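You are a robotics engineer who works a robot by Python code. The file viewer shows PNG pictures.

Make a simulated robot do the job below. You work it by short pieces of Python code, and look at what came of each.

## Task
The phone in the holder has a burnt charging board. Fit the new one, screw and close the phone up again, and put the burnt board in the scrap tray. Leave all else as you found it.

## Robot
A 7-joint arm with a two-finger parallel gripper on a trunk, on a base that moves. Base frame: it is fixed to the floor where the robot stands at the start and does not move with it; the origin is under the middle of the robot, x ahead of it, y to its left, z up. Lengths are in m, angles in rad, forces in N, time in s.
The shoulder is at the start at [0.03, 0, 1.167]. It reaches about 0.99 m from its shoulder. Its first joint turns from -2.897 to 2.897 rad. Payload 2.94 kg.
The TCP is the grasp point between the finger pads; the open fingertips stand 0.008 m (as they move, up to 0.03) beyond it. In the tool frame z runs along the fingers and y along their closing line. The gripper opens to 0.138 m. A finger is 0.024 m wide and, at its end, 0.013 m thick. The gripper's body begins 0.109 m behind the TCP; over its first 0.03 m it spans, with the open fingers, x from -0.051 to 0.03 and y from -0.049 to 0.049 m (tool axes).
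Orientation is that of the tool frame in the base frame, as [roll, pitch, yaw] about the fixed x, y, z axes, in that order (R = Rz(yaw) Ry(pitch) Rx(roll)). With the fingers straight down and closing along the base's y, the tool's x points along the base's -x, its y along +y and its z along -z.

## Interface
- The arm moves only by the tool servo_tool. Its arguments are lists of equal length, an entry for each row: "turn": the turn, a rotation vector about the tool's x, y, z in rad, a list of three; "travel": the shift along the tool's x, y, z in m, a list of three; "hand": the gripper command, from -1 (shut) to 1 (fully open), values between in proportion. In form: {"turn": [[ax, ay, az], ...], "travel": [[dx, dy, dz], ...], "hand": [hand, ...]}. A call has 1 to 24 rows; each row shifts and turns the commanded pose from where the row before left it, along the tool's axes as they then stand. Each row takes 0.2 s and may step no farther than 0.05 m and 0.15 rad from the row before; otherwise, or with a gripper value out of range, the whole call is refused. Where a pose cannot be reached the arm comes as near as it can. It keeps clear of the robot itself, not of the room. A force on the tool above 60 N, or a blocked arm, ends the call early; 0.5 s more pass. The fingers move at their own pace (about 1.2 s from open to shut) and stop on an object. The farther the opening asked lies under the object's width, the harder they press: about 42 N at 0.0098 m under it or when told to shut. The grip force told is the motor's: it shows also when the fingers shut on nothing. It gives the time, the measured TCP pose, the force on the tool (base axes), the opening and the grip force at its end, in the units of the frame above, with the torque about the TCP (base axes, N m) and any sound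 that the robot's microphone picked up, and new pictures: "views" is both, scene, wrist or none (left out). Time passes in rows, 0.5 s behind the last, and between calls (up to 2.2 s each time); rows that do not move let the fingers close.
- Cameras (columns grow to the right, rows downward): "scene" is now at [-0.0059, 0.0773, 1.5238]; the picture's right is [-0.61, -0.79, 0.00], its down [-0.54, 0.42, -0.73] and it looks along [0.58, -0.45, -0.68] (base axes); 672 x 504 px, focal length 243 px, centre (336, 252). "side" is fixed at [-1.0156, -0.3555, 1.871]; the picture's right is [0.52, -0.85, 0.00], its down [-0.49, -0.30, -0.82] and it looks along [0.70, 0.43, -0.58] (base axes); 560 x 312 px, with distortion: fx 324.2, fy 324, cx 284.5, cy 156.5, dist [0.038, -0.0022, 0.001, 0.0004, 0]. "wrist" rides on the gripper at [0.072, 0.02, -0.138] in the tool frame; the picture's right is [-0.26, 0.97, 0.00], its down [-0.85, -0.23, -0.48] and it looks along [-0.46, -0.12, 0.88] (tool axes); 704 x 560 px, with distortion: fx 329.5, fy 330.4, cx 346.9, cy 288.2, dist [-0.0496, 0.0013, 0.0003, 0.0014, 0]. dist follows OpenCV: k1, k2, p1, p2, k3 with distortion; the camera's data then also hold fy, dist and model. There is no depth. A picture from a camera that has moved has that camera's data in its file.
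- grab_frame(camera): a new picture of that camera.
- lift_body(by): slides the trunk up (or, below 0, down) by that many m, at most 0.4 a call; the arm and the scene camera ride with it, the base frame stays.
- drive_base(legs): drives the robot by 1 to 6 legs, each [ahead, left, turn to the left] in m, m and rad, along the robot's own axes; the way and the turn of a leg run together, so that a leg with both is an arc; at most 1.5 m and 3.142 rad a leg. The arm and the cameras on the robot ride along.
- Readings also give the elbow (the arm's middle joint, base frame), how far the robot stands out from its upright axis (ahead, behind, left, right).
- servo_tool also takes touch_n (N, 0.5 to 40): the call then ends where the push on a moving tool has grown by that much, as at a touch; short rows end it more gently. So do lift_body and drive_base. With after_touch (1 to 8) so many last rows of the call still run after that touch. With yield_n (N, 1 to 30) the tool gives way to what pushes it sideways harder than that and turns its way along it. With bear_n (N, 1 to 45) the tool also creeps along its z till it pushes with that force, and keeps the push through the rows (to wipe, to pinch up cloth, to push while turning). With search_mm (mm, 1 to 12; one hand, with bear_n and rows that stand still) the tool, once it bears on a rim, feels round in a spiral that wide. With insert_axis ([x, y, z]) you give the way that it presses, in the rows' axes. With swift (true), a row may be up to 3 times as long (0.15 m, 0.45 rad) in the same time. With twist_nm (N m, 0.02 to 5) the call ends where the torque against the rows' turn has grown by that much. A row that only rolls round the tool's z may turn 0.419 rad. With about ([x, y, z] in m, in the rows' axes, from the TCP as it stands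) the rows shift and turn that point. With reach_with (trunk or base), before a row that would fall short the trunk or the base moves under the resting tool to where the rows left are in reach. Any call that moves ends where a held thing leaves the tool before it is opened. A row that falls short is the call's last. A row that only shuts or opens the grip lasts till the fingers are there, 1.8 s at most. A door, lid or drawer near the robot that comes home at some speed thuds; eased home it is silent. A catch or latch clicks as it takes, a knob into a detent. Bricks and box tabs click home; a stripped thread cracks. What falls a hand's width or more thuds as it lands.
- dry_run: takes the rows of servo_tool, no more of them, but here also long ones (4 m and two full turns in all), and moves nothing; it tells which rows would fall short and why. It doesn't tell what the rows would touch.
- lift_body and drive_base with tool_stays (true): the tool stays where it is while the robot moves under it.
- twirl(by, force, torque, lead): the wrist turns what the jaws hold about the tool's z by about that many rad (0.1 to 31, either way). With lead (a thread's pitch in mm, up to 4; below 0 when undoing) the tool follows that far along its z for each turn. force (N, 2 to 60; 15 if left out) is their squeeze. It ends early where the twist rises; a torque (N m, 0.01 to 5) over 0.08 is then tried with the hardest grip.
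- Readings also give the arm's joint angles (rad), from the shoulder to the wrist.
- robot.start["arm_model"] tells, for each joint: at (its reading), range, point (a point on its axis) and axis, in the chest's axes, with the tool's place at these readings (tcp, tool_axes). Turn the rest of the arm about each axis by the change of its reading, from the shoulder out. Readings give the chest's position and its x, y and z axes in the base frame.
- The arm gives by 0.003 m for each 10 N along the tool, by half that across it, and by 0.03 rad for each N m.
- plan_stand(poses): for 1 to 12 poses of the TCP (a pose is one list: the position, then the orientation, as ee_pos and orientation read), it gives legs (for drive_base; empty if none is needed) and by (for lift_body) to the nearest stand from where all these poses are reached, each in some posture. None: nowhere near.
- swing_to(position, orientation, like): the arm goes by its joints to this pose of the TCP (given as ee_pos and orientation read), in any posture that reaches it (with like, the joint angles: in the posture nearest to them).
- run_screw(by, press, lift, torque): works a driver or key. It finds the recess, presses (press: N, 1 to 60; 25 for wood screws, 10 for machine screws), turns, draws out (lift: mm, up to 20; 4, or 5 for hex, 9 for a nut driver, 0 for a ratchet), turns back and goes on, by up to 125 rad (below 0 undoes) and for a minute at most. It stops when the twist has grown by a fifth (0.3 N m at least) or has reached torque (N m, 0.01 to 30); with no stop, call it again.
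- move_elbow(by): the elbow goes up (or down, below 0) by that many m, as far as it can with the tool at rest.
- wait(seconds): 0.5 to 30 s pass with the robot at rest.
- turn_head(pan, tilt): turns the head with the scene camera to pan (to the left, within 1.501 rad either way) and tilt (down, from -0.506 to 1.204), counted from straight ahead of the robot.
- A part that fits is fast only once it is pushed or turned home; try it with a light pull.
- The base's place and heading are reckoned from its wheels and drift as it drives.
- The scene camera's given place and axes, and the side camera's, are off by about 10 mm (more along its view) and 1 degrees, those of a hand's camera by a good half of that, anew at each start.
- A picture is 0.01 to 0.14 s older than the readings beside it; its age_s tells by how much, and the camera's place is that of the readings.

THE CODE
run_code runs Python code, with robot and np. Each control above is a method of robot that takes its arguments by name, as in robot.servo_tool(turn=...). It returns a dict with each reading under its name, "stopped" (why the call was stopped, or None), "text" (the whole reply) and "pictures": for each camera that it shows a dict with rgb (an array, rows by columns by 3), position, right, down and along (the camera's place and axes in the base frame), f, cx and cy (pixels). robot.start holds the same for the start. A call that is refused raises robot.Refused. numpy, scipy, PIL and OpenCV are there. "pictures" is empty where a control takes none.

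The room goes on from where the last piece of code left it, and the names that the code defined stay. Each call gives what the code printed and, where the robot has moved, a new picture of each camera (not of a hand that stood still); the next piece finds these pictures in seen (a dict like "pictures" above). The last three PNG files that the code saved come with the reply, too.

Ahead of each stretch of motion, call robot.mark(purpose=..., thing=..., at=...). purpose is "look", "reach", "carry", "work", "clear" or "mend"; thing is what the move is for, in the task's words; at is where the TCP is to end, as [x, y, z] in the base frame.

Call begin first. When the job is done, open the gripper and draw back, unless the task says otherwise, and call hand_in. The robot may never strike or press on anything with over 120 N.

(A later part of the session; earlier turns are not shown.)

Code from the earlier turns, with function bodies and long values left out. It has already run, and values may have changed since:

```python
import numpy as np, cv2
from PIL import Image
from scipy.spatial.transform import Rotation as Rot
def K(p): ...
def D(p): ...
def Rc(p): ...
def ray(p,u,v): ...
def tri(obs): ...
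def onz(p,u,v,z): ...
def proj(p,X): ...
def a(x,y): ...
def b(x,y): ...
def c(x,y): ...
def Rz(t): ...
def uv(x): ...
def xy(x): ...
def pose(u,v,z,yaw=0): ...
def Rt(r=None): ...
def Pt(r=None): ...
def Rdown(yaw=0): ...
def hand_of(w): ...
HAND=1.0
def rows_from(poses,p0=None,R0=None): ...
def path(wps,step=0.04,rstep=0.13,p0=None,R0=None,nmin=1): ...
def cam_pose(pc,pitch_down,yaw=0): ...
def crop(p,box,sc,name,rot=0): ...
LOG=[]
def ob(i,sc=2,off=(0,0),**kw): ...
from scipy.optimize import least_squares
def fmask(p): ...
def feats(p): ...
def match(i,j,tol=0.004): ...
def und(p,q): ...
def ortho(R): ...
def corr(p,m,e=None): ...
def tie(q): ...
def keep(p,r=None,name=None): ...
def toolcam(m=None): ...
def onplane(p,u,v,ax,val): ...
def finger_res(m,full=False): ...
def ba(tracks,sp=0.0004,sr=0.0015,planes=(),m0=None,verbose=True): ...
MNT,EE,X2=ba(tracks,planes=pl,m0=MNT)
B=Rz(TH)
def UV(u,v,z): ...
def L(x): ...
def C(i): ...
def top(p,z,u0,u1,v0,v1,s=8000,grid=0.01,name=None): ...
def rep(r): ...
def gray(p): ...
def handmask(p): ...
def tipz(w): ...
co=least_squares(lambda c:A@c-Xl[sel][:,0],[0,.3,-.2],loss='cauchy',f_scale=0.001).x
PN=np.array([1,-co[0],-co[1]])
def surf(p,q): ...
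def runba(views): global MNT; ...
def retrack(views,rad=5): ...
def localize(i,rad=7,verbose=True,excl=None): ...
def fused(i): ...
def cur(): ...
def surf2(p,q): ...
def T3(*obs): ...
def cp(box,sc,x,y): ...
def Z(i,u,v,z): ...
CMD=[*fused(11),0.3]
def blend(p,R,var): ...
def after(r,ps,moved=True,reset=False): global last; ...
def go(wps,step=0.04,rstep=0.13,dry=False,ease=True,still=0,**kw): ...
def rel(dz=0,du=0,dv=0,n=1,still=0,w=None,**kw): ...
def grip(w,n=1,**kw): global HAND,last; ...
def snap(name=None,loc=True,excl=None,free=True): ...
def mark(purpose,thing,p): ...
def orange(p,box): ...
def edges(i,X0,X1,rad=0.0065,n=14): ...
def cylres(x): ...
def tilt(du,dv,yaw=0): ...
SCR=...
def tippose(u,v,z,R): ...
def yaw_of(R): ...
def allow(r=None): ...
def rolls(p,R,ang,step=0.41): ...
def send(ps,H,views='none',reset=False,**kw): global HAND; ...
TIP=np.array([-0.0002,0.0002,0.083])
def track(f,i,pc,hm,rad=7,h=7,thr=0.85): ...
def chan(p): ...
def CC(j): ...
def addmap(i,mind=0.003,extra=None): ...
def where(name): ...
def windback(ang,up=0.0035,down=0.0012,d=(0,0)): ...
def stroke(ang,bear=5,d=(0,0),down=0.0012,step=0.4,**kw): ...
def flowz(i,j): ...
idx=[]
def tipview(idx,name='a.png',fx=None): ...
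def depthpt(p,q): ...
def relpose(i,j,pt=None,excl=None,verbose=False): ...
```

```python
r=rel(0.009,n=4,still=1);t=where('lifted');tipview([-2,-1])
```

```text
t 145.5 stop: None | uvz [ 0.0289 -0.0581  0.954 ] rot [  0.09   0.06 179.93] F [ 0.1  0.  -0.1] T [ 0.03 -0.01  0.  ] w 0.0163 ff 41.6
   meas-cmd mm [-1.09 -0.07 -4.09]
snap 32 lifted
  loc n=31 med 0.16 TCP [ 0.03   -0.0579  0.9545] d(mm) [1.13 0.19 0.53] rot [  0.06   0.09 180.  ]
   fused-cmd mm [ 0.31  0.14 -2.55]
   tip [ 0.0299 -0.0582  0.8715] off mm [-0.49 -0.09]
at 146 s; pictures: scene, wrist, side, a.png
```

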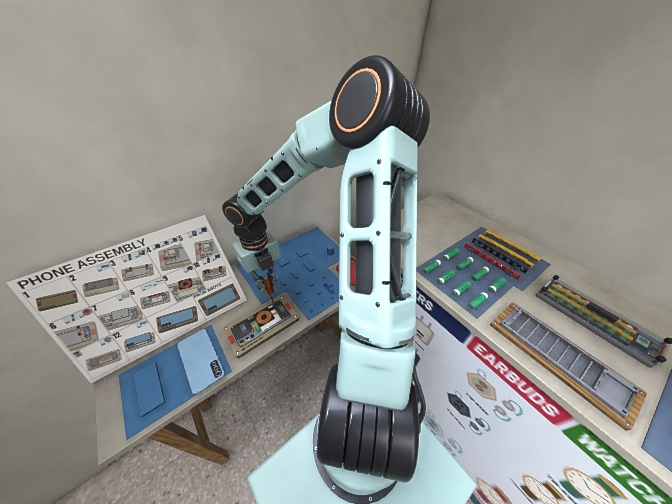

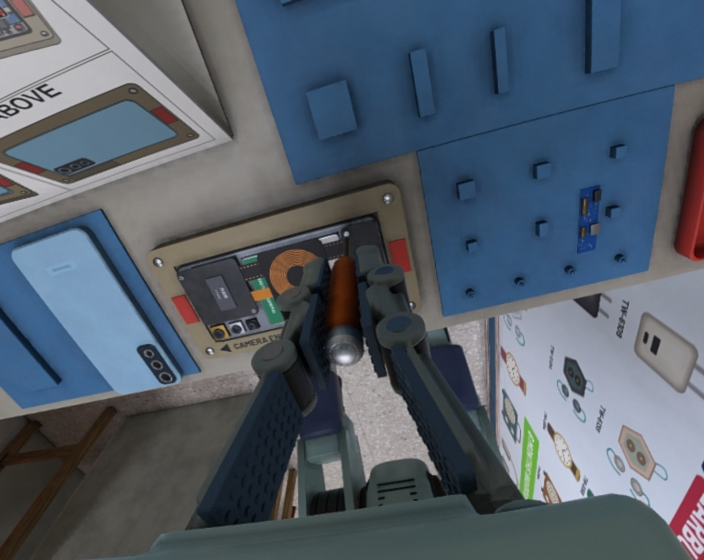

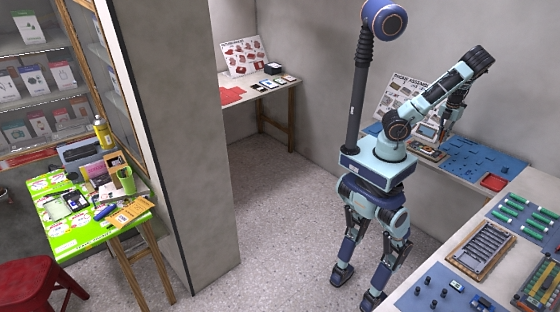

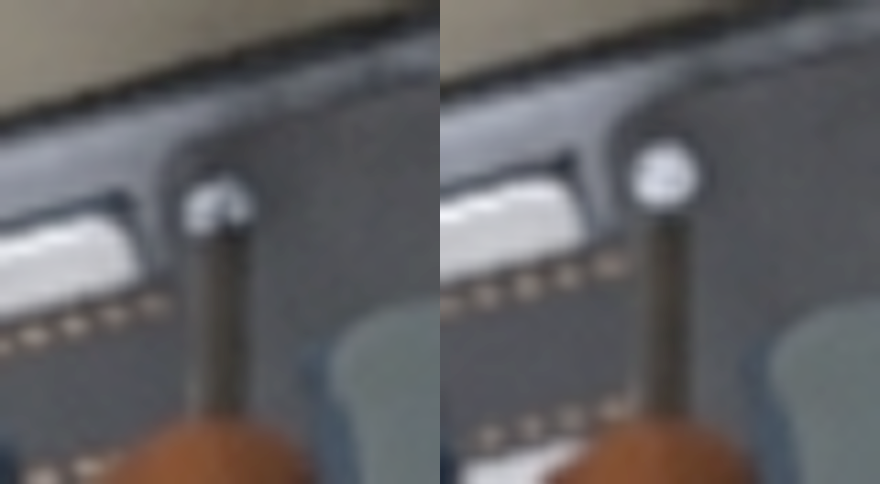

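```python
CMD[0]=fused(-1)[0].copy()
P1=CMD[0]+B@np.array([0.0008,-0.0001,0]);ps=[(P1,CMD[1])]+rolls(P1,CMD[1],2*np.pi);R1=ps[-1][1];ps+=[(P1+[0,0,-0.002],R1),(P1+[0,0,-0.004],R1),(P1+[0,0,-0.0045],R1)]
r=send(ps,[HAND]*len(ps));t=where('wound back');e=relpose(25,-1);print(e)
d=np.clip(-e[:2]/1000,-0.001,0.001)*0.8
r=stroke(-2*np.pi,d=d,down=0.002);t=where('stroke end');print(relpose(25,-1));tipview([25,-2,-1])
```

```text
t 149.8 stop: None | uvz [ 0.0304 -0.057   0.9497] rot [  0.03   0.11 179.93] F [-1.4 -0.2  0.4] T [-0.03  0.02  0.04] w 0.0163 ff 41.8
   meas-cmd mm [-0.39  1.01 -0.33]
snap 33 wound back
  loc n=28 med 0.19 TCP [ 0.0301 -0.0578  0.9496] d(mm) [-0.34 -0.76 -0.08] rot [  0.08   0.13 179.93]
   fused-cmd mm [-0.64  0.02 -0.33]
   tip [ 0.03   -0.0581  0.8666] off mm [-0.35  0.03]
[-0.98  0.74  2.32]
t 154.6 stop: None | uvz [ 0.0312 -0.0576  0.9478] rot [  0.21  -0.06 179.82] F [-0.6 -1.4  3.1] T [-0.01  0.05  0.02] w 0.0163 ff 41.8
   > mean force: [-0.76, 0.71, 4.59]
snap 34 stroke end
  loc n=30 med 0.31 TCP [ 0.0317 -0.0581  0.9483] d(mm) [ 0.51 -0.55  0.49] rot [  0.13  -0.21 179.61]
   fused-cmd mm [0.23 0.24 0.34]
   tip [ 0.0312 -0.0585  0.8653] off mm [ 0.82 -0.41]
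[0.26 0.31 1.13]
at 155 s; pictures: scene, wrist, side, a.png
```

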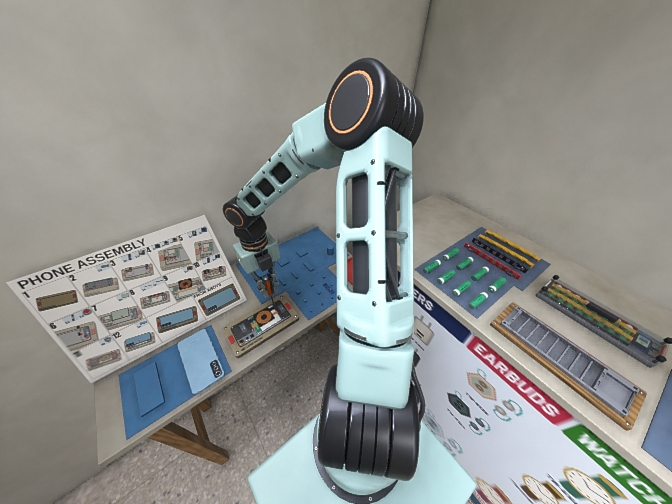

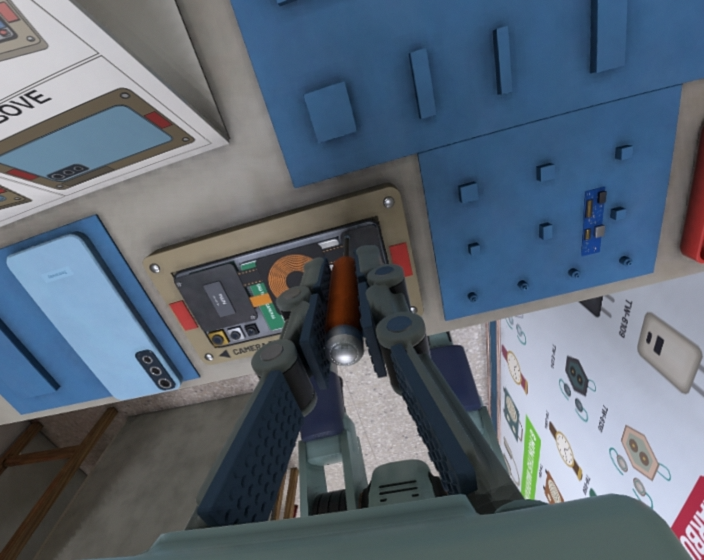

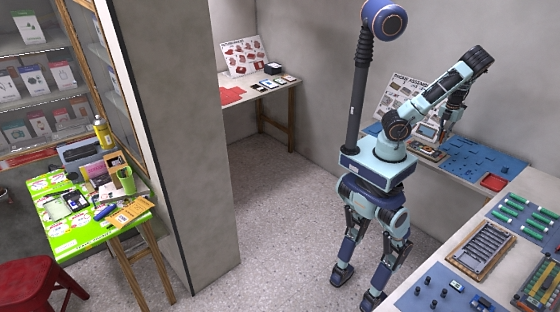

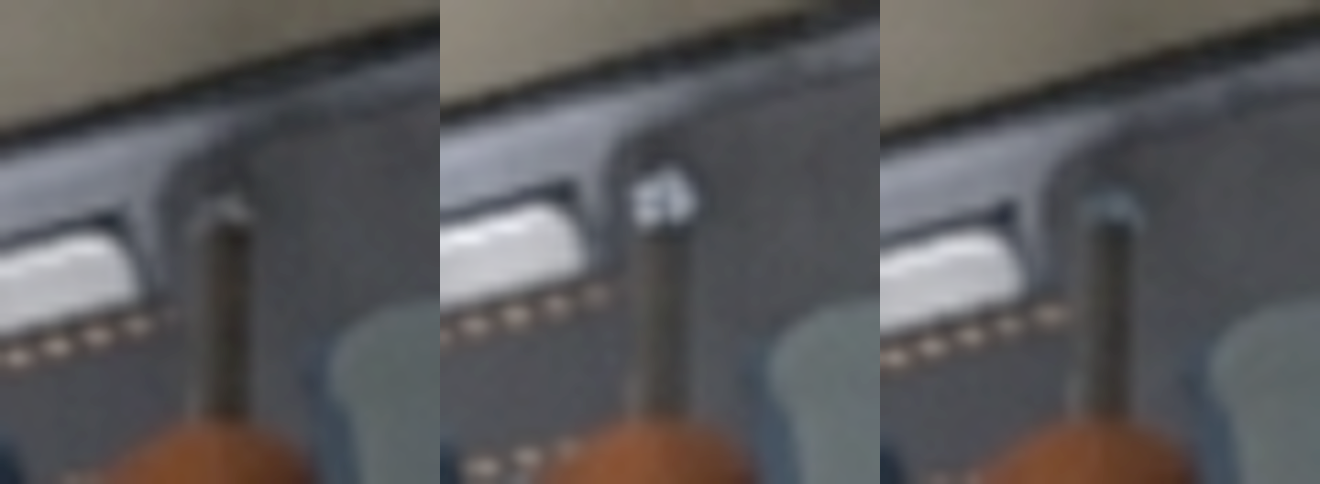

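```python
def drvshift(i,j=16):
    out=[]
    for box in[(328,318,364,346),(331,250,359,272)]:
        def o(p):
            im=p['rgb'].astype('f4');return cv2.GaussianBlur(np.clip((im[...,0]-im[...,2])/(im.sum(2)+30),0,0.25),(0,0),0.8)[box[1]:box[3],box[0]:box[2]]
        w=np.eye(2,3,dtype='f4');_,w=cv2.findTransformECC(o(LOG[j]),o(LOG[i]),w,cv2.MOTION_TRANSLATION,(3,100,1e-5),None,1);out+=list(w[:,2])
    return np.round(out,2)
for i in(18,19,25,27,29,31,32,34): print(i,drvshift(i))
r=windback(2*np.pi,up=0.0065,down=0.002);t=where('wound back');e=relpose(25,-1);print(e)
d=np.clip(np.array([0.0001,0.0002])-e[:2]/1000,-0.001,0.001)*0.6
r=stroke(-2*np.pi,d=d,down=0.002,bear=6);t=where('stroke end');print(relpose(25,-1));tipview([34,-2,-1])
```

```text
18 [-0.21  0.1  -0.71 -0.96]
19 [-1.08 -0.3  -0.56 -0.41]
25 [-1.01 -0.36 -0.59 -0.67]
27 [-0.95 -0.66 -0.64 -0.7 ]
29 [-1.   -0.83 -0.54 -0.73]
31 [-0.98 -1.07 -0.52 -0.86]
32 [-1.07 -1.11 -0.28 -0.74]
34 [-1.15 -1.26 -0.6  -0.89]
t 158.7 stop: None | uvz [ 0.0306 -0.0573  0.9497] rot [  0.03   0.06 179.88] F [ 0.1  0.1 -0.5] T [-0.02  0.04  0.03] w 0.0163 ff 42.3
   meas-cmd mm [-0.87  1.02 -2.75]
snap 35 wound back
  loc n=28 med 0.23 TCP [ 0.0309 -0.058   0.951 ] d(mm) [ 0.31 -0.64  1.29] rot [   0.03    0.04 -179.96]
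   fused-cmd mm [-0.37  0.16 -0.85]
   tip [ 0.0308 -0.0582  0.868 ] off mm [ 0.39 -0.14]
[-0.19  0.55  3.77]
t 163.3 stop: None | uvz [ 0.0299 -0.0587  0.9486] rot [  0.03   0.17 179.88] F [-0.3  0.   4.6] T [-0.01  0.04 -0.02] w 0.0163 ff 41.8
   > mean force: [-0.71, 0.25, 5.96]
snap 36 stroke end
  loc n=29 med 0.23 TCP [ 0.0308 -0.0582  0.9485] d(mm) [ 0.92  0.54 -0.07] rot [ -0.     0.29 179.94]
   fused-cmd mm [-0.66  0.17 -1.31]
   tip [ 0.031  -0.0584  0.8655] off mm [ 0.62 -0.28]
[0.02 0.46 1.26]
at 163 s; pictures: scene, wrist, side, a.png
```

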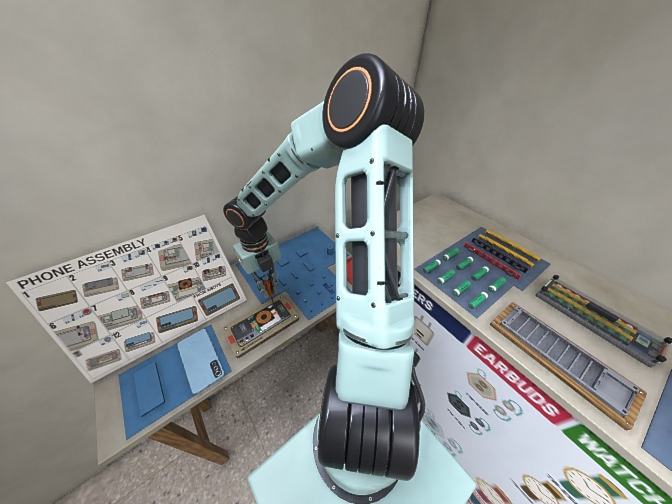

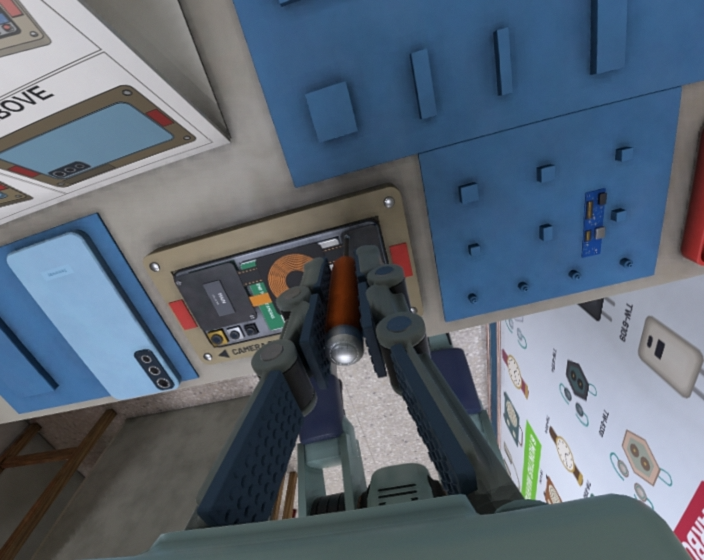

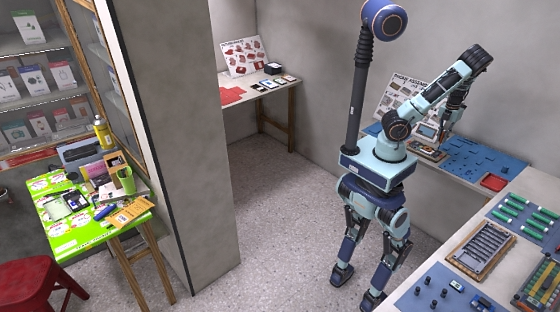

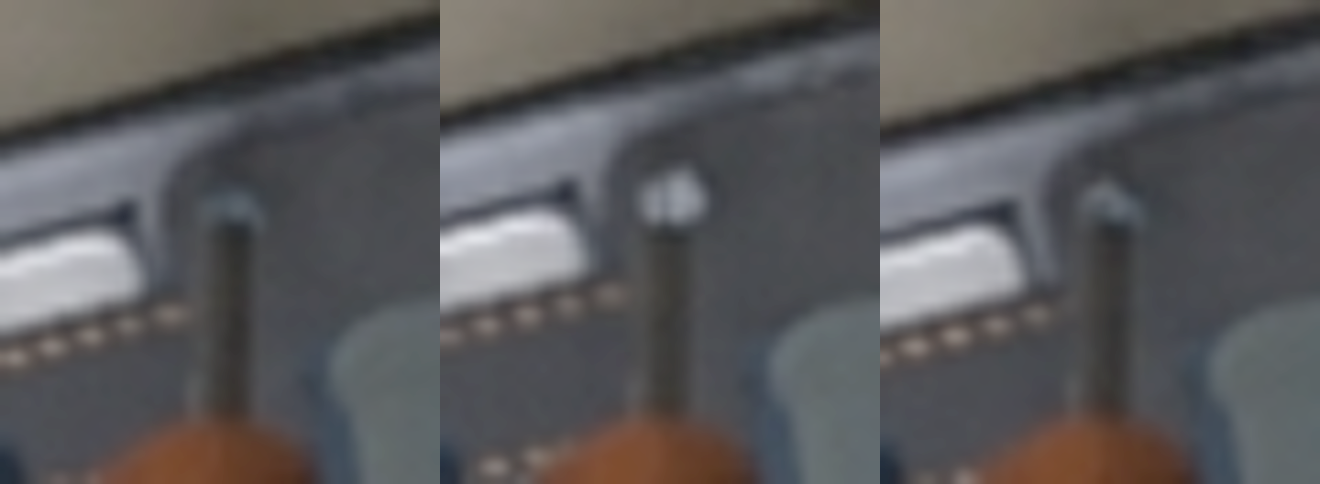

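```python
print(36,drvshift(36))
TIP=np.array([-0.0005,0.0001,0.0838])
def rolls(p,R,ang,step=0.41,about=None):
    n=int(np.ceil(abs(ang)/step));a_=TIP if about is None else about;c=p+R@a_;out=[]
    for k in range(n):
        Q=R@Rz(ang*(k+1)/n);out.append((c-Q@a_,Q))
    return out
def send(ps,H,views='none',reset=False,about=None,**kw):
    global HAND
    if about is not None:
        T,V=rows_from([(p+R@about,R) for p,R in ps],CMD[0]+CMD[1]@about,CMD[1]);kw['about']=[float(x) for x in about]
    else: T,V=rows_from(ps,CMD[0],CMD[1])
    T=[[0. if abs(x)<1e-9 else x for x in t] for t in T];V=[[0. if abs(x)<1e-9 else x for x in t] for t in V]
    r=robot.servo_tool(turn=T,travel=V,hand=[float(x) for x in H],views=views,**kw);HAND=H[-1];after(r,ps,reset=reset);return r
ref=36;Pf,Rf=fused(ref);tip36=L(Pf+Rf@TIP);print(tip36)
CMD[0]=Pf-[0,0,0.003];CMD[1]=ortho(Rf+CMD[1])
CURS='sub_near'
P1=CMD[0]+[0,0,0.010];P2=tippose(*SCR[CURS],0.8715,CMD[1]);Pm=(P1+P2)/2
mark('work','SUB plate screw',P2-[0,0,0.008])
ps=[(P1,CMD[1]),(Pm,CMD[1]),(P2,CMD[1])]+rolls(P2,CMD[1],2*np.pi);Pq,R1=ps[-1];ps+=[(Pq-[0,0,0.002],R1),(Pq-[0,0,0.004],R1),(Pq-[0,0,0.0045],R1)]
r=send(ps,[HAND]*len(ps),about=TIP);t=where('over sub_near');tipview([-1]);crop(C(-1),(300,130,400,260),8,'b.png')
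```

```text
36 [-1.14 -1.4  -0.57 -1.06]
[ 0.0307 -0.0583  0.8647]
t 167.8 stop: None | uvz [-0.0315 -0.0571  0.9513] rot [  0.21  -0.34 179.93] F [-0.1 -0.   0. ] T [ 0.02 -0.03  0.02] w 0.0163 ff 41.3
   meas-cmd mm [-0.42  0.64  0.5 ]
snap 37 over sub_near
  loc n=53 med 0.19 TCP [-0.0297 -0.0574  0.9524] d(mm) [ 1.77 -0.3   1.08] rot [  0.36  -0.28 179.81]
   fused-cmd mm [1.46 0.18 1.45]
   tip [-0.0306 -0.058   0.8686] off mm [ 0.69 -0.12]
at 168 s; pictures: scene, wrist, side, a.png, b.png
```

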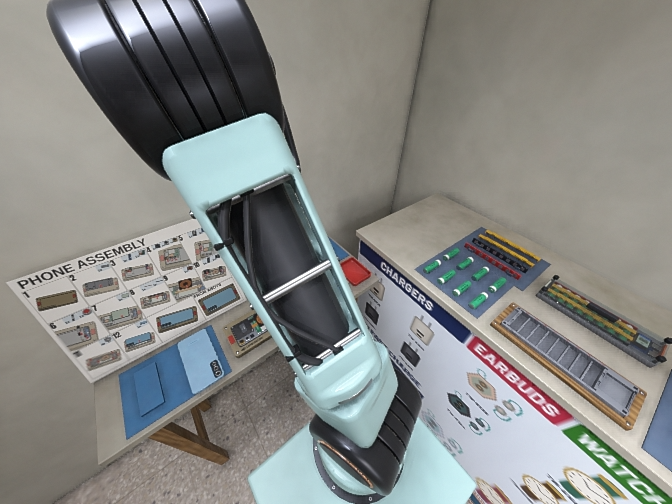

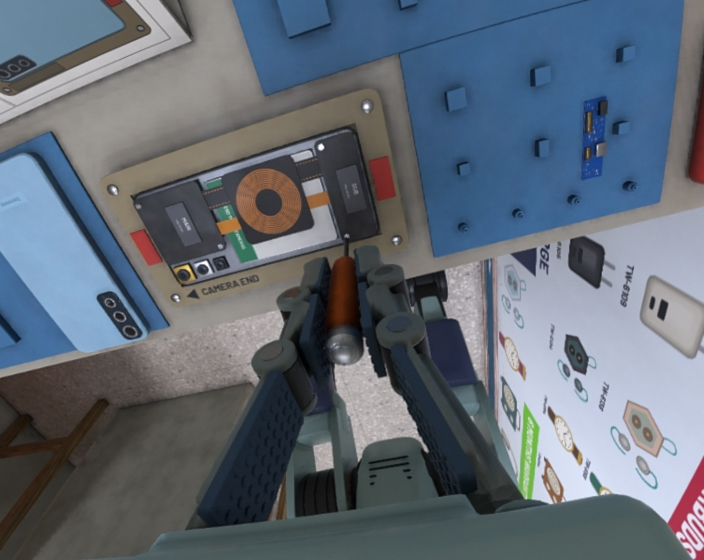

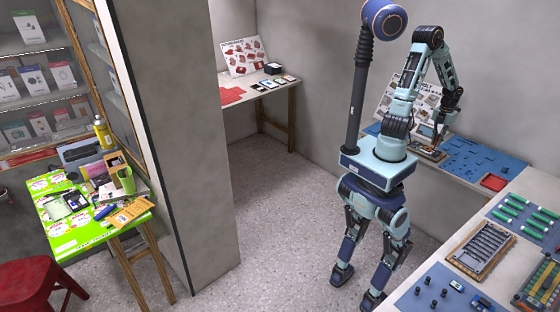

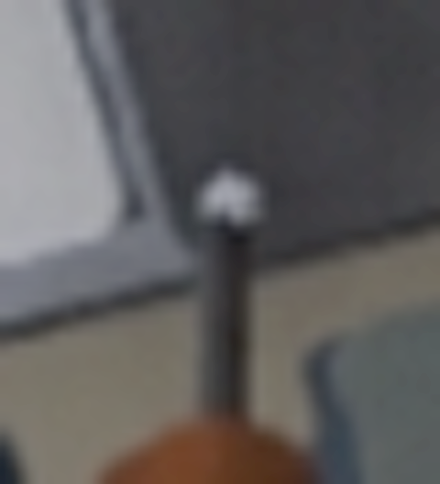

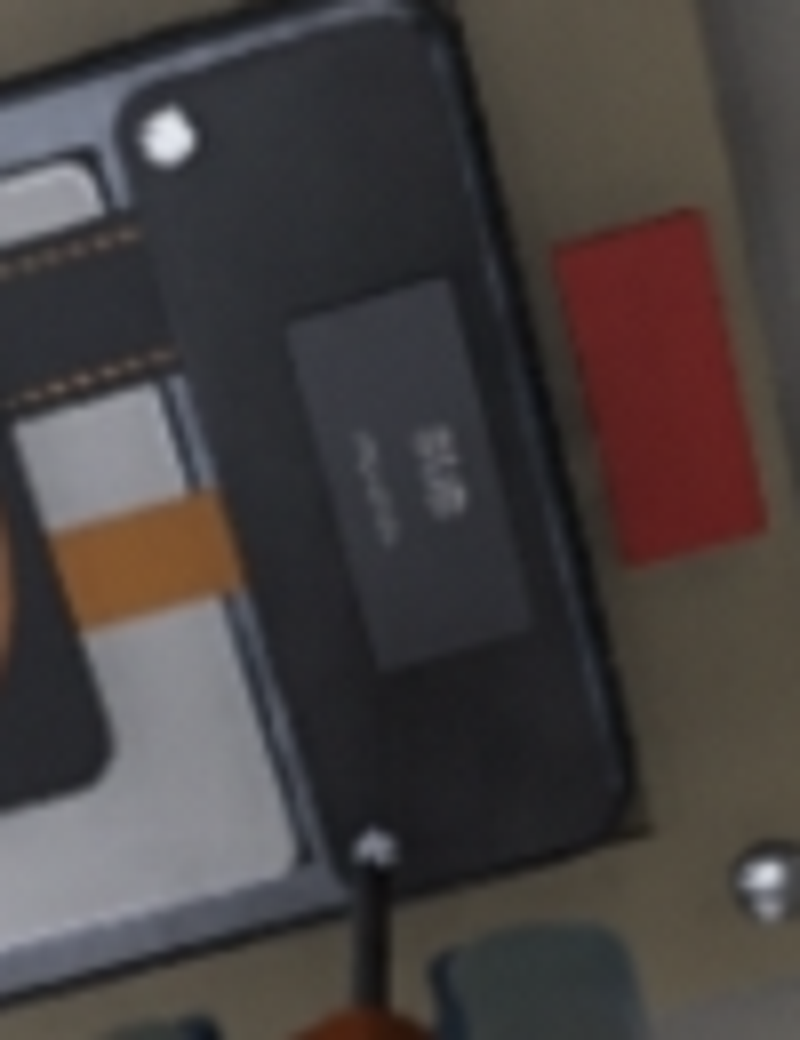

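```python
def headoff(i,q,z=0.8638):
    Pf,Rf=fused(i);h=L(onz(C(i),*q,z));t=L(Pf+Rf@TIP);return h,t,(h-t)[:2]
h,t,d=headoff(37,cp((326,218),11,229,198));print(h,t,d)
def seat(d=(0,0),down=0.003,bear=3,n=4):
    P1=CMD[0]+B@np.array([d[0],d[1],-down]);ps=[((P1+CMD[0])/2+B@np.array([d[0],d[1],0])/2,CMD[1]),(P1,CMD[1])]+[(P1,CMD[1])]*n
    return send(ps,[HAND]*len(ps),bear_n=bear)
r=seat(d*0.8,down=0.003,bear=4);t=where('seated');i0=len(LOG)-1
def stroke(ang,bear=5,d=(0,0),down=0.0012,step=0.4,pre=3,post=2,**kw):
    P1=CMD[0]+B@np.array([d[0],d[1],-down]);ps=[(P1,CMD[1])]*pre+rolls(P1,CMD[1],ang,step);ps+=[ps[-1]]*post
    r=send(ps,[HAND]*len(ps),bear_n=bear,about=TIP,**kw);return r
tipview([36,-2,-1]);print(drvshift(-1))
```

```text
[-0.0308 -0.058   0.8638] [-0.0306 -0.058   0.8686] [-0.0002  0.0001]
t 169.2 stop: None | uvz [-0.03   -0.0574  0.9465] rot [   0.21   -0.34 -179.95] F [ 0.5 -0.5  3.5] T [0.   0.03 0.  ] w 0.0163 ff 42.5
   > mean force: [-0.19, 0.19, 5.11]
snap 38 seated
  loc n=53 med 0.20 TCP [-0.03   -0.0571  0.9475] d(mm) [0.03 0.28 1.03] rot [   0.34   -0.36 -179.97]
   fused-cmd mm [ 1.29  0.42 -0.4 ]
   tip [-0.031  -0.0577  0.8637] off mm [0.29 0.2 ]
[-1.07 -1.17 -0.89 -0.95]
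at 169 s; pictures: scene, wrist, side, a.png
```

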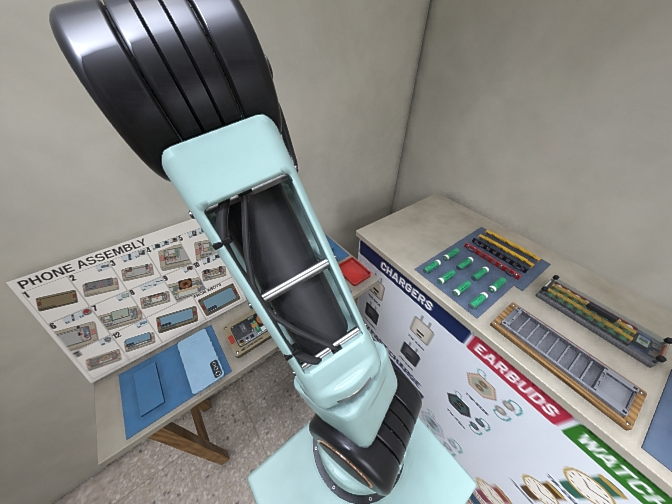

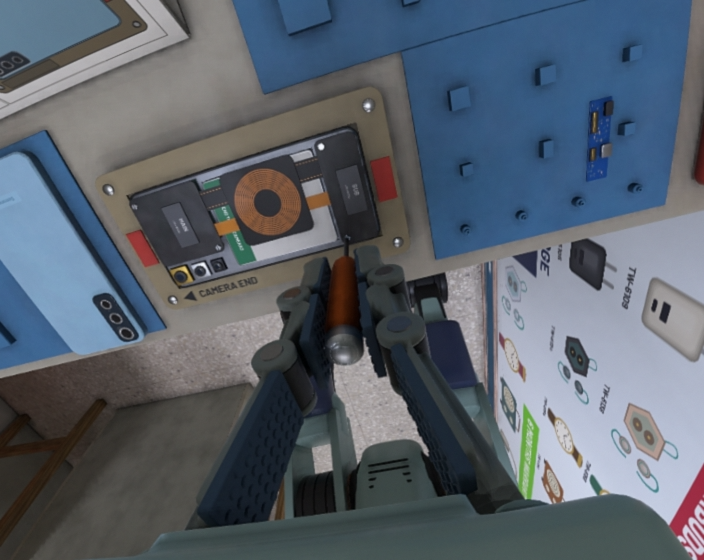

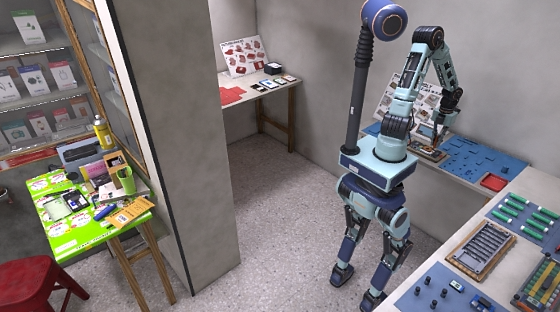

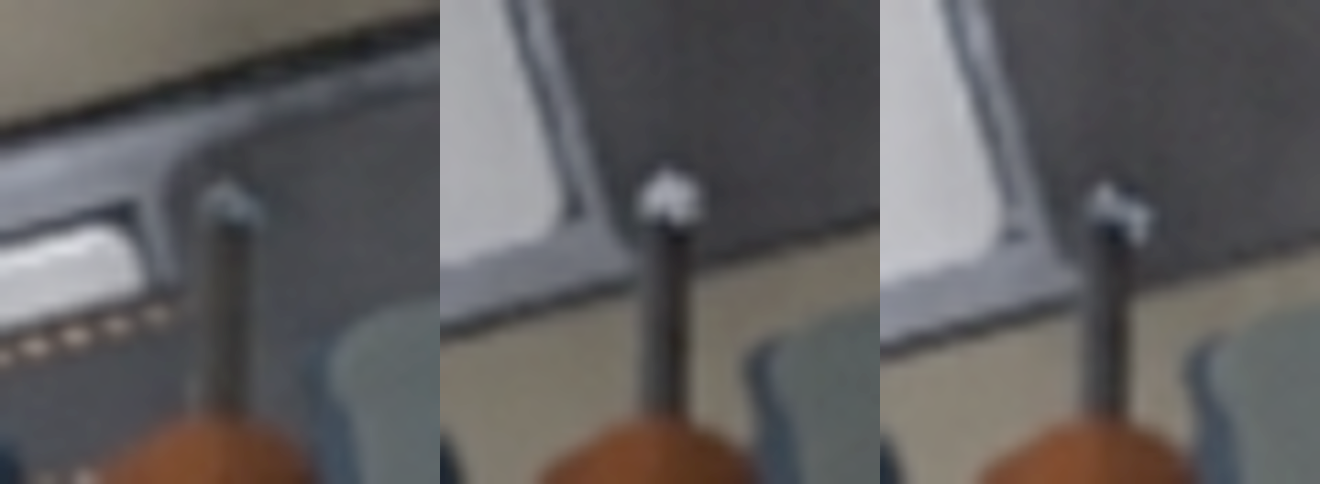

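```python
P1=CMD[0]+B@np.array([-0.0001,-0.0008,0]);ps=[((P1+CMD[0])/2,CMD[1]),(P1,CMD[1]),(P1,CMD[1])]+rolls(P1,CMD[1],-2.2,0.11);
r=send(ps,[HAND]*len(ps),bear_n=6,about=TIP,twist_nm=0.04);t=where('catch');tipview([-2,-1])
```

```text
t 174.5 stop: None | uvz [-0.0316 -0.0574  0.9473] rot [ -0.03  -0.06 -54.19] F [-0.3  0.9  4.1] T [0.03 0.05 0.01] w 0.0163 ff 41.8
snap 39 catch
  loc n=38 med 0.15 TCP [-0.0318 -0.0575  0.9476] d(mm) [-0.2  -0.01  0.27] rot [  0.08  -0.02 -54.21]
   fused-cmd mm [ 0.48  0.62 -0.36]
   tip [-0.0313 -0.0578  0.8638] off mm [0.01 0.14]
at 175 s; pictures: scene, wrist, side, a.png
```

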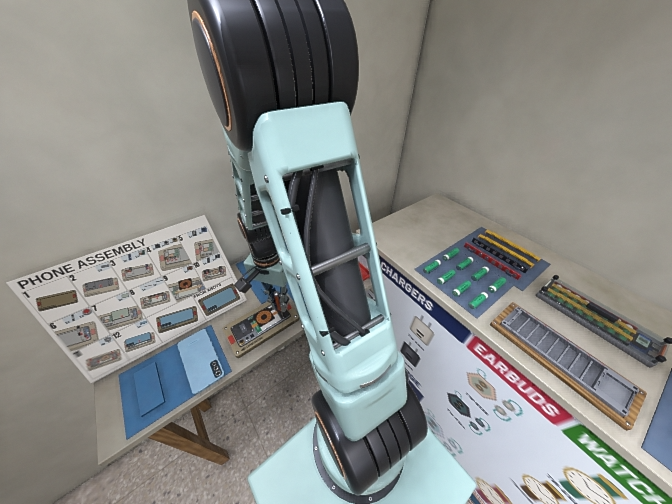

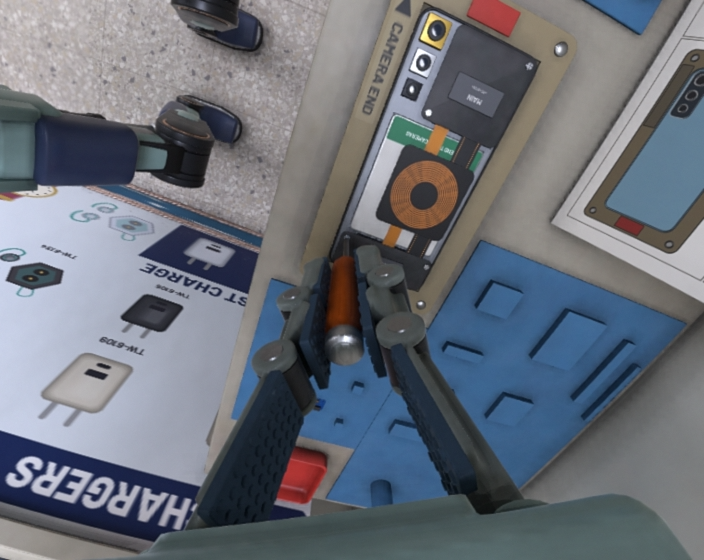

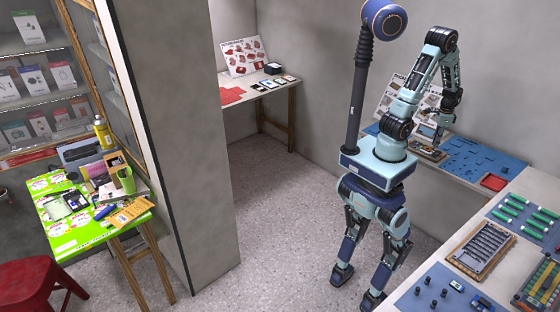

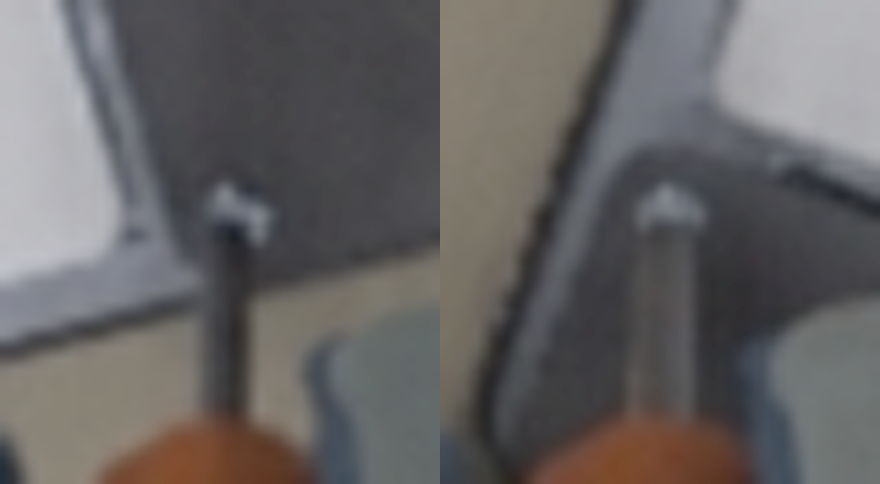

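```python
def windback(ang,up=0.0055,down=0.002,d=(0,0)):
    P0=CMD[0].copy();P1=P0+[0,0,up];R0=CMD[1];ps=[(P1,R0)]+rolls(P1,R0,ang);Pq,R1=ps[-1]
    P2=Pq+B@np.array([d[0],d[1],-down]);ps+=[((Pq+P2)/2,R1),(P2,R1)]
    return send(ps,[HAND]*len(ps),about=TIP)
r=stroke(-(np.pi-yaw_of(CMD[1])),bear=6,down=0,pre=0,d=(0,0));t=where('stroke end');print(relpose(i0,-1),drvshift(-1));iref=len(LOG)-1;idx=[iref]
for k in range(2):
    r=windback(2*np.pi);t=where('wound back');e=relpose(iref,-1);print(e)
    d=np.clip(-e[:2]/1000,-0.001,0.001)*0.6
    r=stroke(-2*np.pi,d=d,down=0.0015,bear=6);t=where('stroke end');print(relpose(i0,-1),drvshift(-1));idx.append(len(LOG)-1)
tipview(idx)
```

```text
t 177.5 stop: None | uvz [-0.0311 -0.0566  0.9482] rot [  0.09   0.06 179.99] F [-0.9  1.5  8.7] T [ 0.12 -0.02  0.02] w 0.0163 ff 41.9
   > mean force: [0.24, 0.51, 6.45]
snap 40 stroke end
  loc n=51 med 0.25 TCP [-0.0301 -0.0575  0.9478] d(mm) [ 0.99 -0.98 -0.39] rot [  0.26  -0.09 179.97]
   fused-cmd mm [ 1.26  0.77 -0.12]
   tip [-0.0308 -0.058   0.864 ] off mm [ 0.54 -0.13]
[ 0.33 -0.36  0.24] [-1.2  -1.12 -0.84 -0.98]
t 181.6 stop: None | uvz [-0.0308 -0.0573  0.9494] rot [  0.03  -0.17 179.76] F [ 0.   0.2 -1.2] T [ 0.   -0.01  0.  ] w 0.0163 ff 41.6
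   meas-cmd mm [ 0.6   1.02 -2.03]
snap 41 wound back
  loc n=55 med 0.23 TCP [-0.03   -0.0579  0.9492] d(mm) [ 0.82 -0.58 -0.18] rot [  0.22  -0.27 179.82]
   fused-cmd mm [ 1.25  0.16 -1.65]
   tip [-0.0309 -0.0583  0.8654] off mm [ 0.43 -0.4 ]
[-0.12 -0.28  1.46]
t 186.4 stop: None | uvz [-0.0322 -0.0576  0.9469] rot [   0.09    0.4  -179.9 ] F [-1.1  0.2  6. ] T [0.06 0.06 0.03] w 0.0163 ff 42.0
   > mean force: [-0.31, 0.59, 5.74]
snap 42 stroke end
  loc n=53 med 0.23 TCP [-0.0314 -0.0578  0.9472] d(mm) [ 0.89 -0.16  0.32] rot [   0.12    0.4  -179.93]
   fused-cmd mm [-0.21  0.06 -2.14]
   tip [-0.0313 -0.0581  0.8634] off mm [ 0.04 -0.17]
[-0.21 -0.42 -0.33] [-1.11 -1.23 -0.83 -1.23]
t 190.3 stop: None | uvz [-0.0316 -0.0585  0.9486] rot [  0.15   0.23 179.7 ] F [ 0.2 -0.6  0.1] T [ 0.03 -0.03  0.  ] w 0.0163 ff 41.5
   meas-cmd mm [-0.43 -0.62 -4.26]
snap 43 wound back
  loc n=52 med 0.23 TCP [-0.0308 -0.0581  0.9499] d(mm) [0.81 0.38 1.32] rot [  0.14   0.22 179.99]
   fused-cmd mm [ 0.5  -0.08 -1.85]
   tip [-0.0309 -0.0584  0.8661] off mm [ 0.37 -0.51]
[-0.19 -0.39  2.21]
t 195.0 stop: None | uvz [-0.0307 -0.0571  0.9474] rot [   0.44    0.   -179.9 ] F [0.  0.  5.8] T [-0.05  0.06 -0.03] w 0.0163 ff 42.1
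   > mean force: [-0.33, 0.82, 5.74]
snap 44 stroke end
  loc n=54 med 0.22 TCP [-0.0307 -0.0575  0.9478] d(mm) [ 0.03 -0.38  0.42] rot [   0.29    0.01 -179.96]
   fused-cmd mm [ 0.43  0.33 -2.46]
   tip [-0.0312 -0.058   0.864 ] off mm [ 0.1  -0.09]
[-0.19 -0.36  0.19] [-1.16 -1.65 -0.83 -1.22]
at 195 s; pictures: scene, wrist, side, a.png
```

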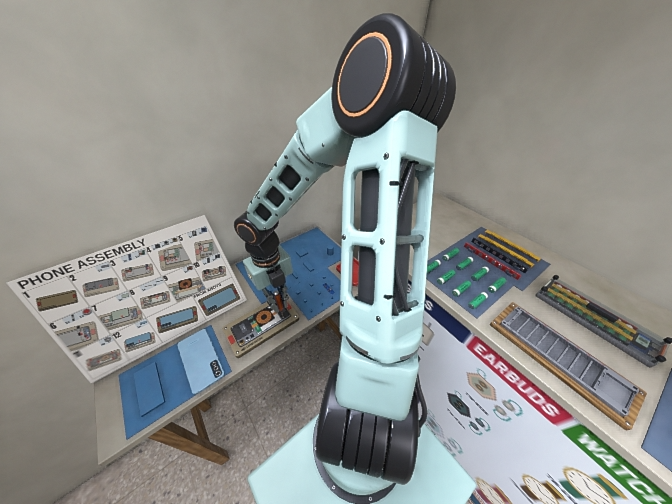

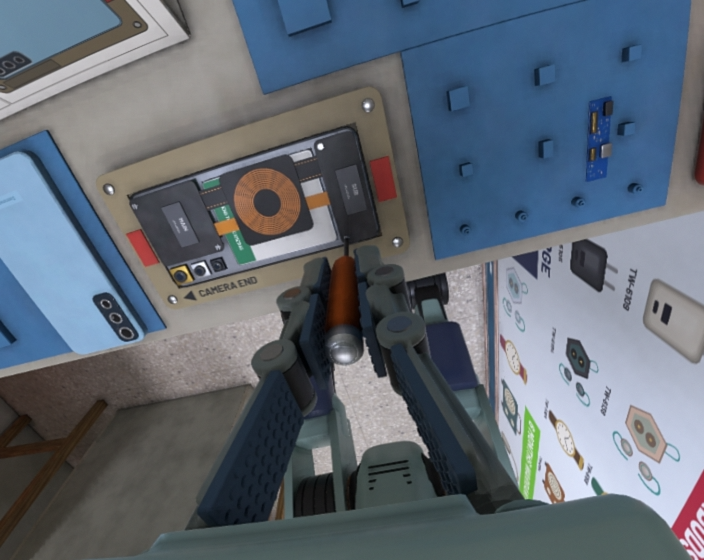

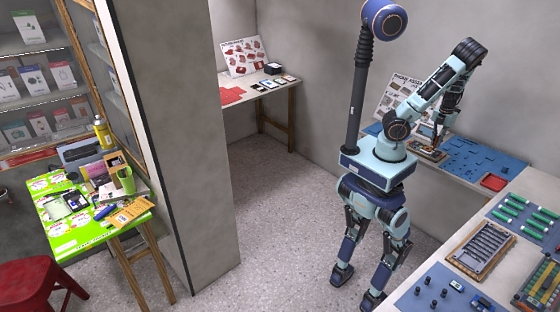

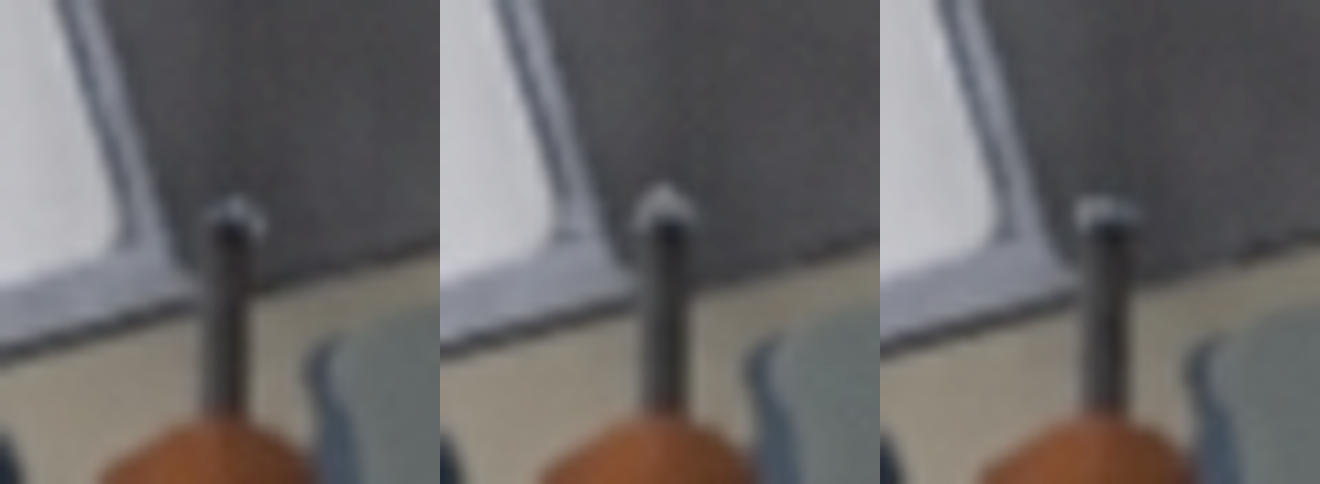

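```python
def headrow(name,idx,z=0.8638,r=0.007,s=16000):
    u,v=SCR[name];ims=[]
    for i in idx:
        im=top(C(i),z,u-r,u+r,v-r,v+r,s,0);im=(255*(im/255.)**0.65).astype('u1');c=int(r*s)
        cv2.circle(im,(c,c),int(0.0019*s),(255,255,0),1);d=L(C(i)['position'])-[u,v,z];d=-d[:2]/d[2]*0.001*s
        cv2.arrowedLine(im,(25,25),(int(25-d[1]*3),int(25-d[0]*3)),(255,0,0),1);cv2.putText(im,str(i%len(LOG)),(5,im.shape[0]-5),0,0.6,(255,255,0),1);ims.append(im)
    return np.hstack(ims)
for i in(17,18,19,20): localize(i,verbose=False)
Image.fromarray(np.vstack([headrow('sub_far',[10,11,17,37,39,44]),headrow('main_near',[10,20,17,37,39,44]),headrow('main_far',[10,20,17,37,39,44])])).save('a.png')
```

```text
at 195 s; pictures: a.png
```

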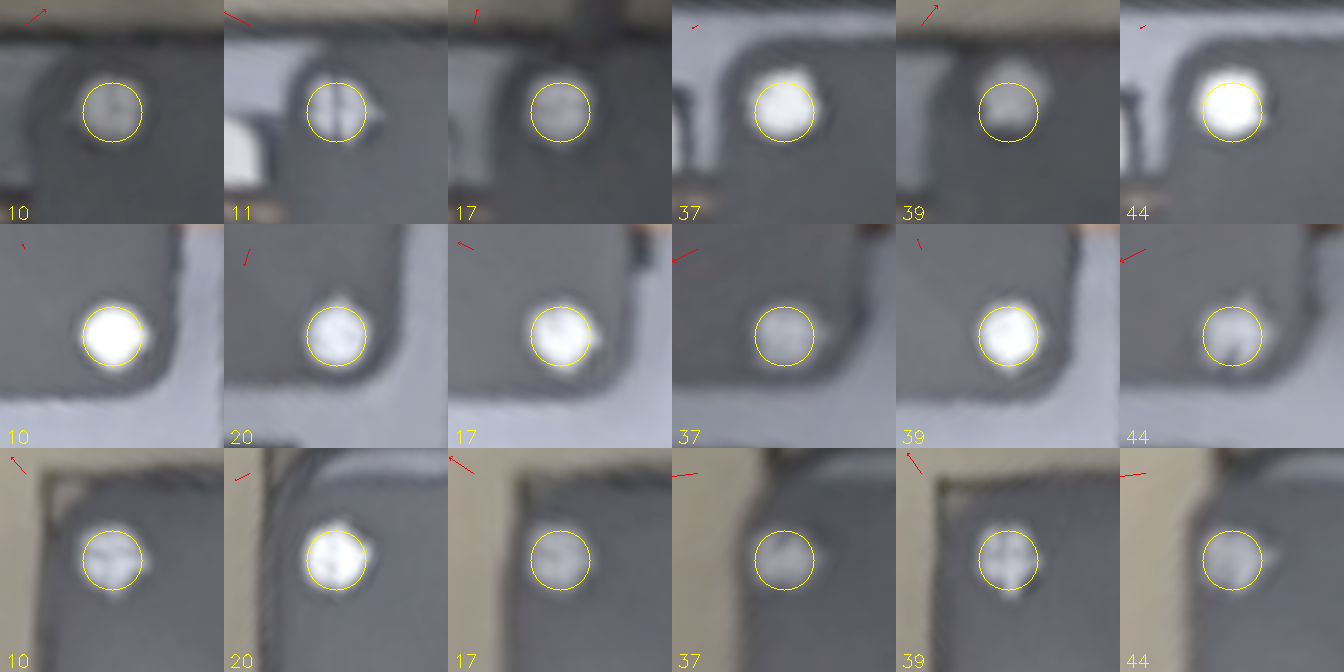

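```python
iref=44;idx=[44]
def cycle(iref,sign=-1,bear=6,ang=2*np.pi,gain=0.7,**kw):
    r=windback(-sign*ang)
    if r['stopped']: return r,None
    t=where('wound back');e=relpose(iref,-1);print('   rel',e)
    d=np.clip(-e[:2]/1000,-0.001,0.001)*gain
    r=stroke(sign*ang,d=d,down=0.0015,bear=bear,**kw);t=where('stroke end');e=relpose(iref,-1);print('   ==> rel',e,'drv',drvshift(-1));return r,e
for k in range(2):
    r,e=cycle(iref);idx.append(len(LOG)-1)
tipview(idx)
```

```text
t 199.2 stop: None | uvz [-0.0309 -0.057   0.9484] rot [  0.09   0.06 179.99] F [-0.8 -0.4  3. ] T [0.01 0.01 0.  ] w 0.0163 ff 41.5
snap 45 wound back
  loc n=55 med 0.23 TCP [-0.0305 -0.0577  0.9488] d(mm) [ 0.36 -0.68  0.41] rot [   0.17    0.07 -179.96]
   fused-cmd mm [ 0.63  0.09 -4.96]
   tip [-0.0309 -0.058   0.865 ] off mm [ 0.4  -0.14]
   rel [ 0.31 -0.06  1.09]
t 203.9 stop: None | uvz [-0.0306 -0.0567  0.9485] rot [  0.55   0.11 179.47] F [ 0.8 -0.8  4.1] T [-0.04 -0.05  0.  ] w 0.0163 ff 41.8
   > mean force: [-0.09, -0.3, 5.56]
snap 46 stroke end
  loc n=56 med 0.23 TCP [-0.0303 -0.0576  0.9489] d(mm) [ 0.39 -0.82  0.4 ] rot [  0.51   0.1  179.5 ]
   fused-cmd mm [ 1.1   0.19 -3.38]
   tip [-0.0306 -0.0584  0.8651] off mm [ 0.68 -0.5 ]
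   ==> rel [ 0.63 -0.41  1.17] drv [-1.2  -1.74 -0.87 -1.27]
t 208.0 stop: None | uvz [-0.0319 -0.0564  0.9484] rot [  0.15   0.11 179.93] F [-0.1 -0.4 -0.9] T [-0.    0.01 -0.01] w 0.0163 ff 41.8
   meas-cmd mm [-0.54  1.36 -7.37]
snap 47 wound back
  loc n=56 med 0.21 TCP [-0.0313 -0.0578  0.9499] d(mm) [ 0.59 -1.39  1.53] rot [  0.19   0.08 179.96]
   fused-cmd mm [ 0.2  -0.41 -3.79]
   tip [-0.0317 -0.0582  0.8661] off mm [-0.38 -0.26]
   rel [-0.44 -0.23  2.24]
t 212.7 stop: None | uvz [-0.0311 -0.0574  0.9488] rot [  0.32  -0.34 179.59] F [-1.7 -0.6  4.8] T [0.04 0.04 0.01] w 0.0163 ff 41.2
   > mean force: [-0.34, -0.01, 4.69]
snap 48 stroke end
  loc n=53 med 0.21 TCP [-0.0302 -0.0576  0.949 ] d(mm) [ 0.89 -0.18  0.18] rot [  0.35  -0.3  179.63]
   fused-cmd mm [ 1.02 -0.36 -3.24]
   tip [-0.0311 -0.0582  0.8652] off mm [ 0.17 -0.27]
   ==> rel [ 0.13 -0.16  1.24] drv [-1.31 -1.8  -0.87 -1.37]
at 213 s; pictures: scene, wrist, side, a.png
```

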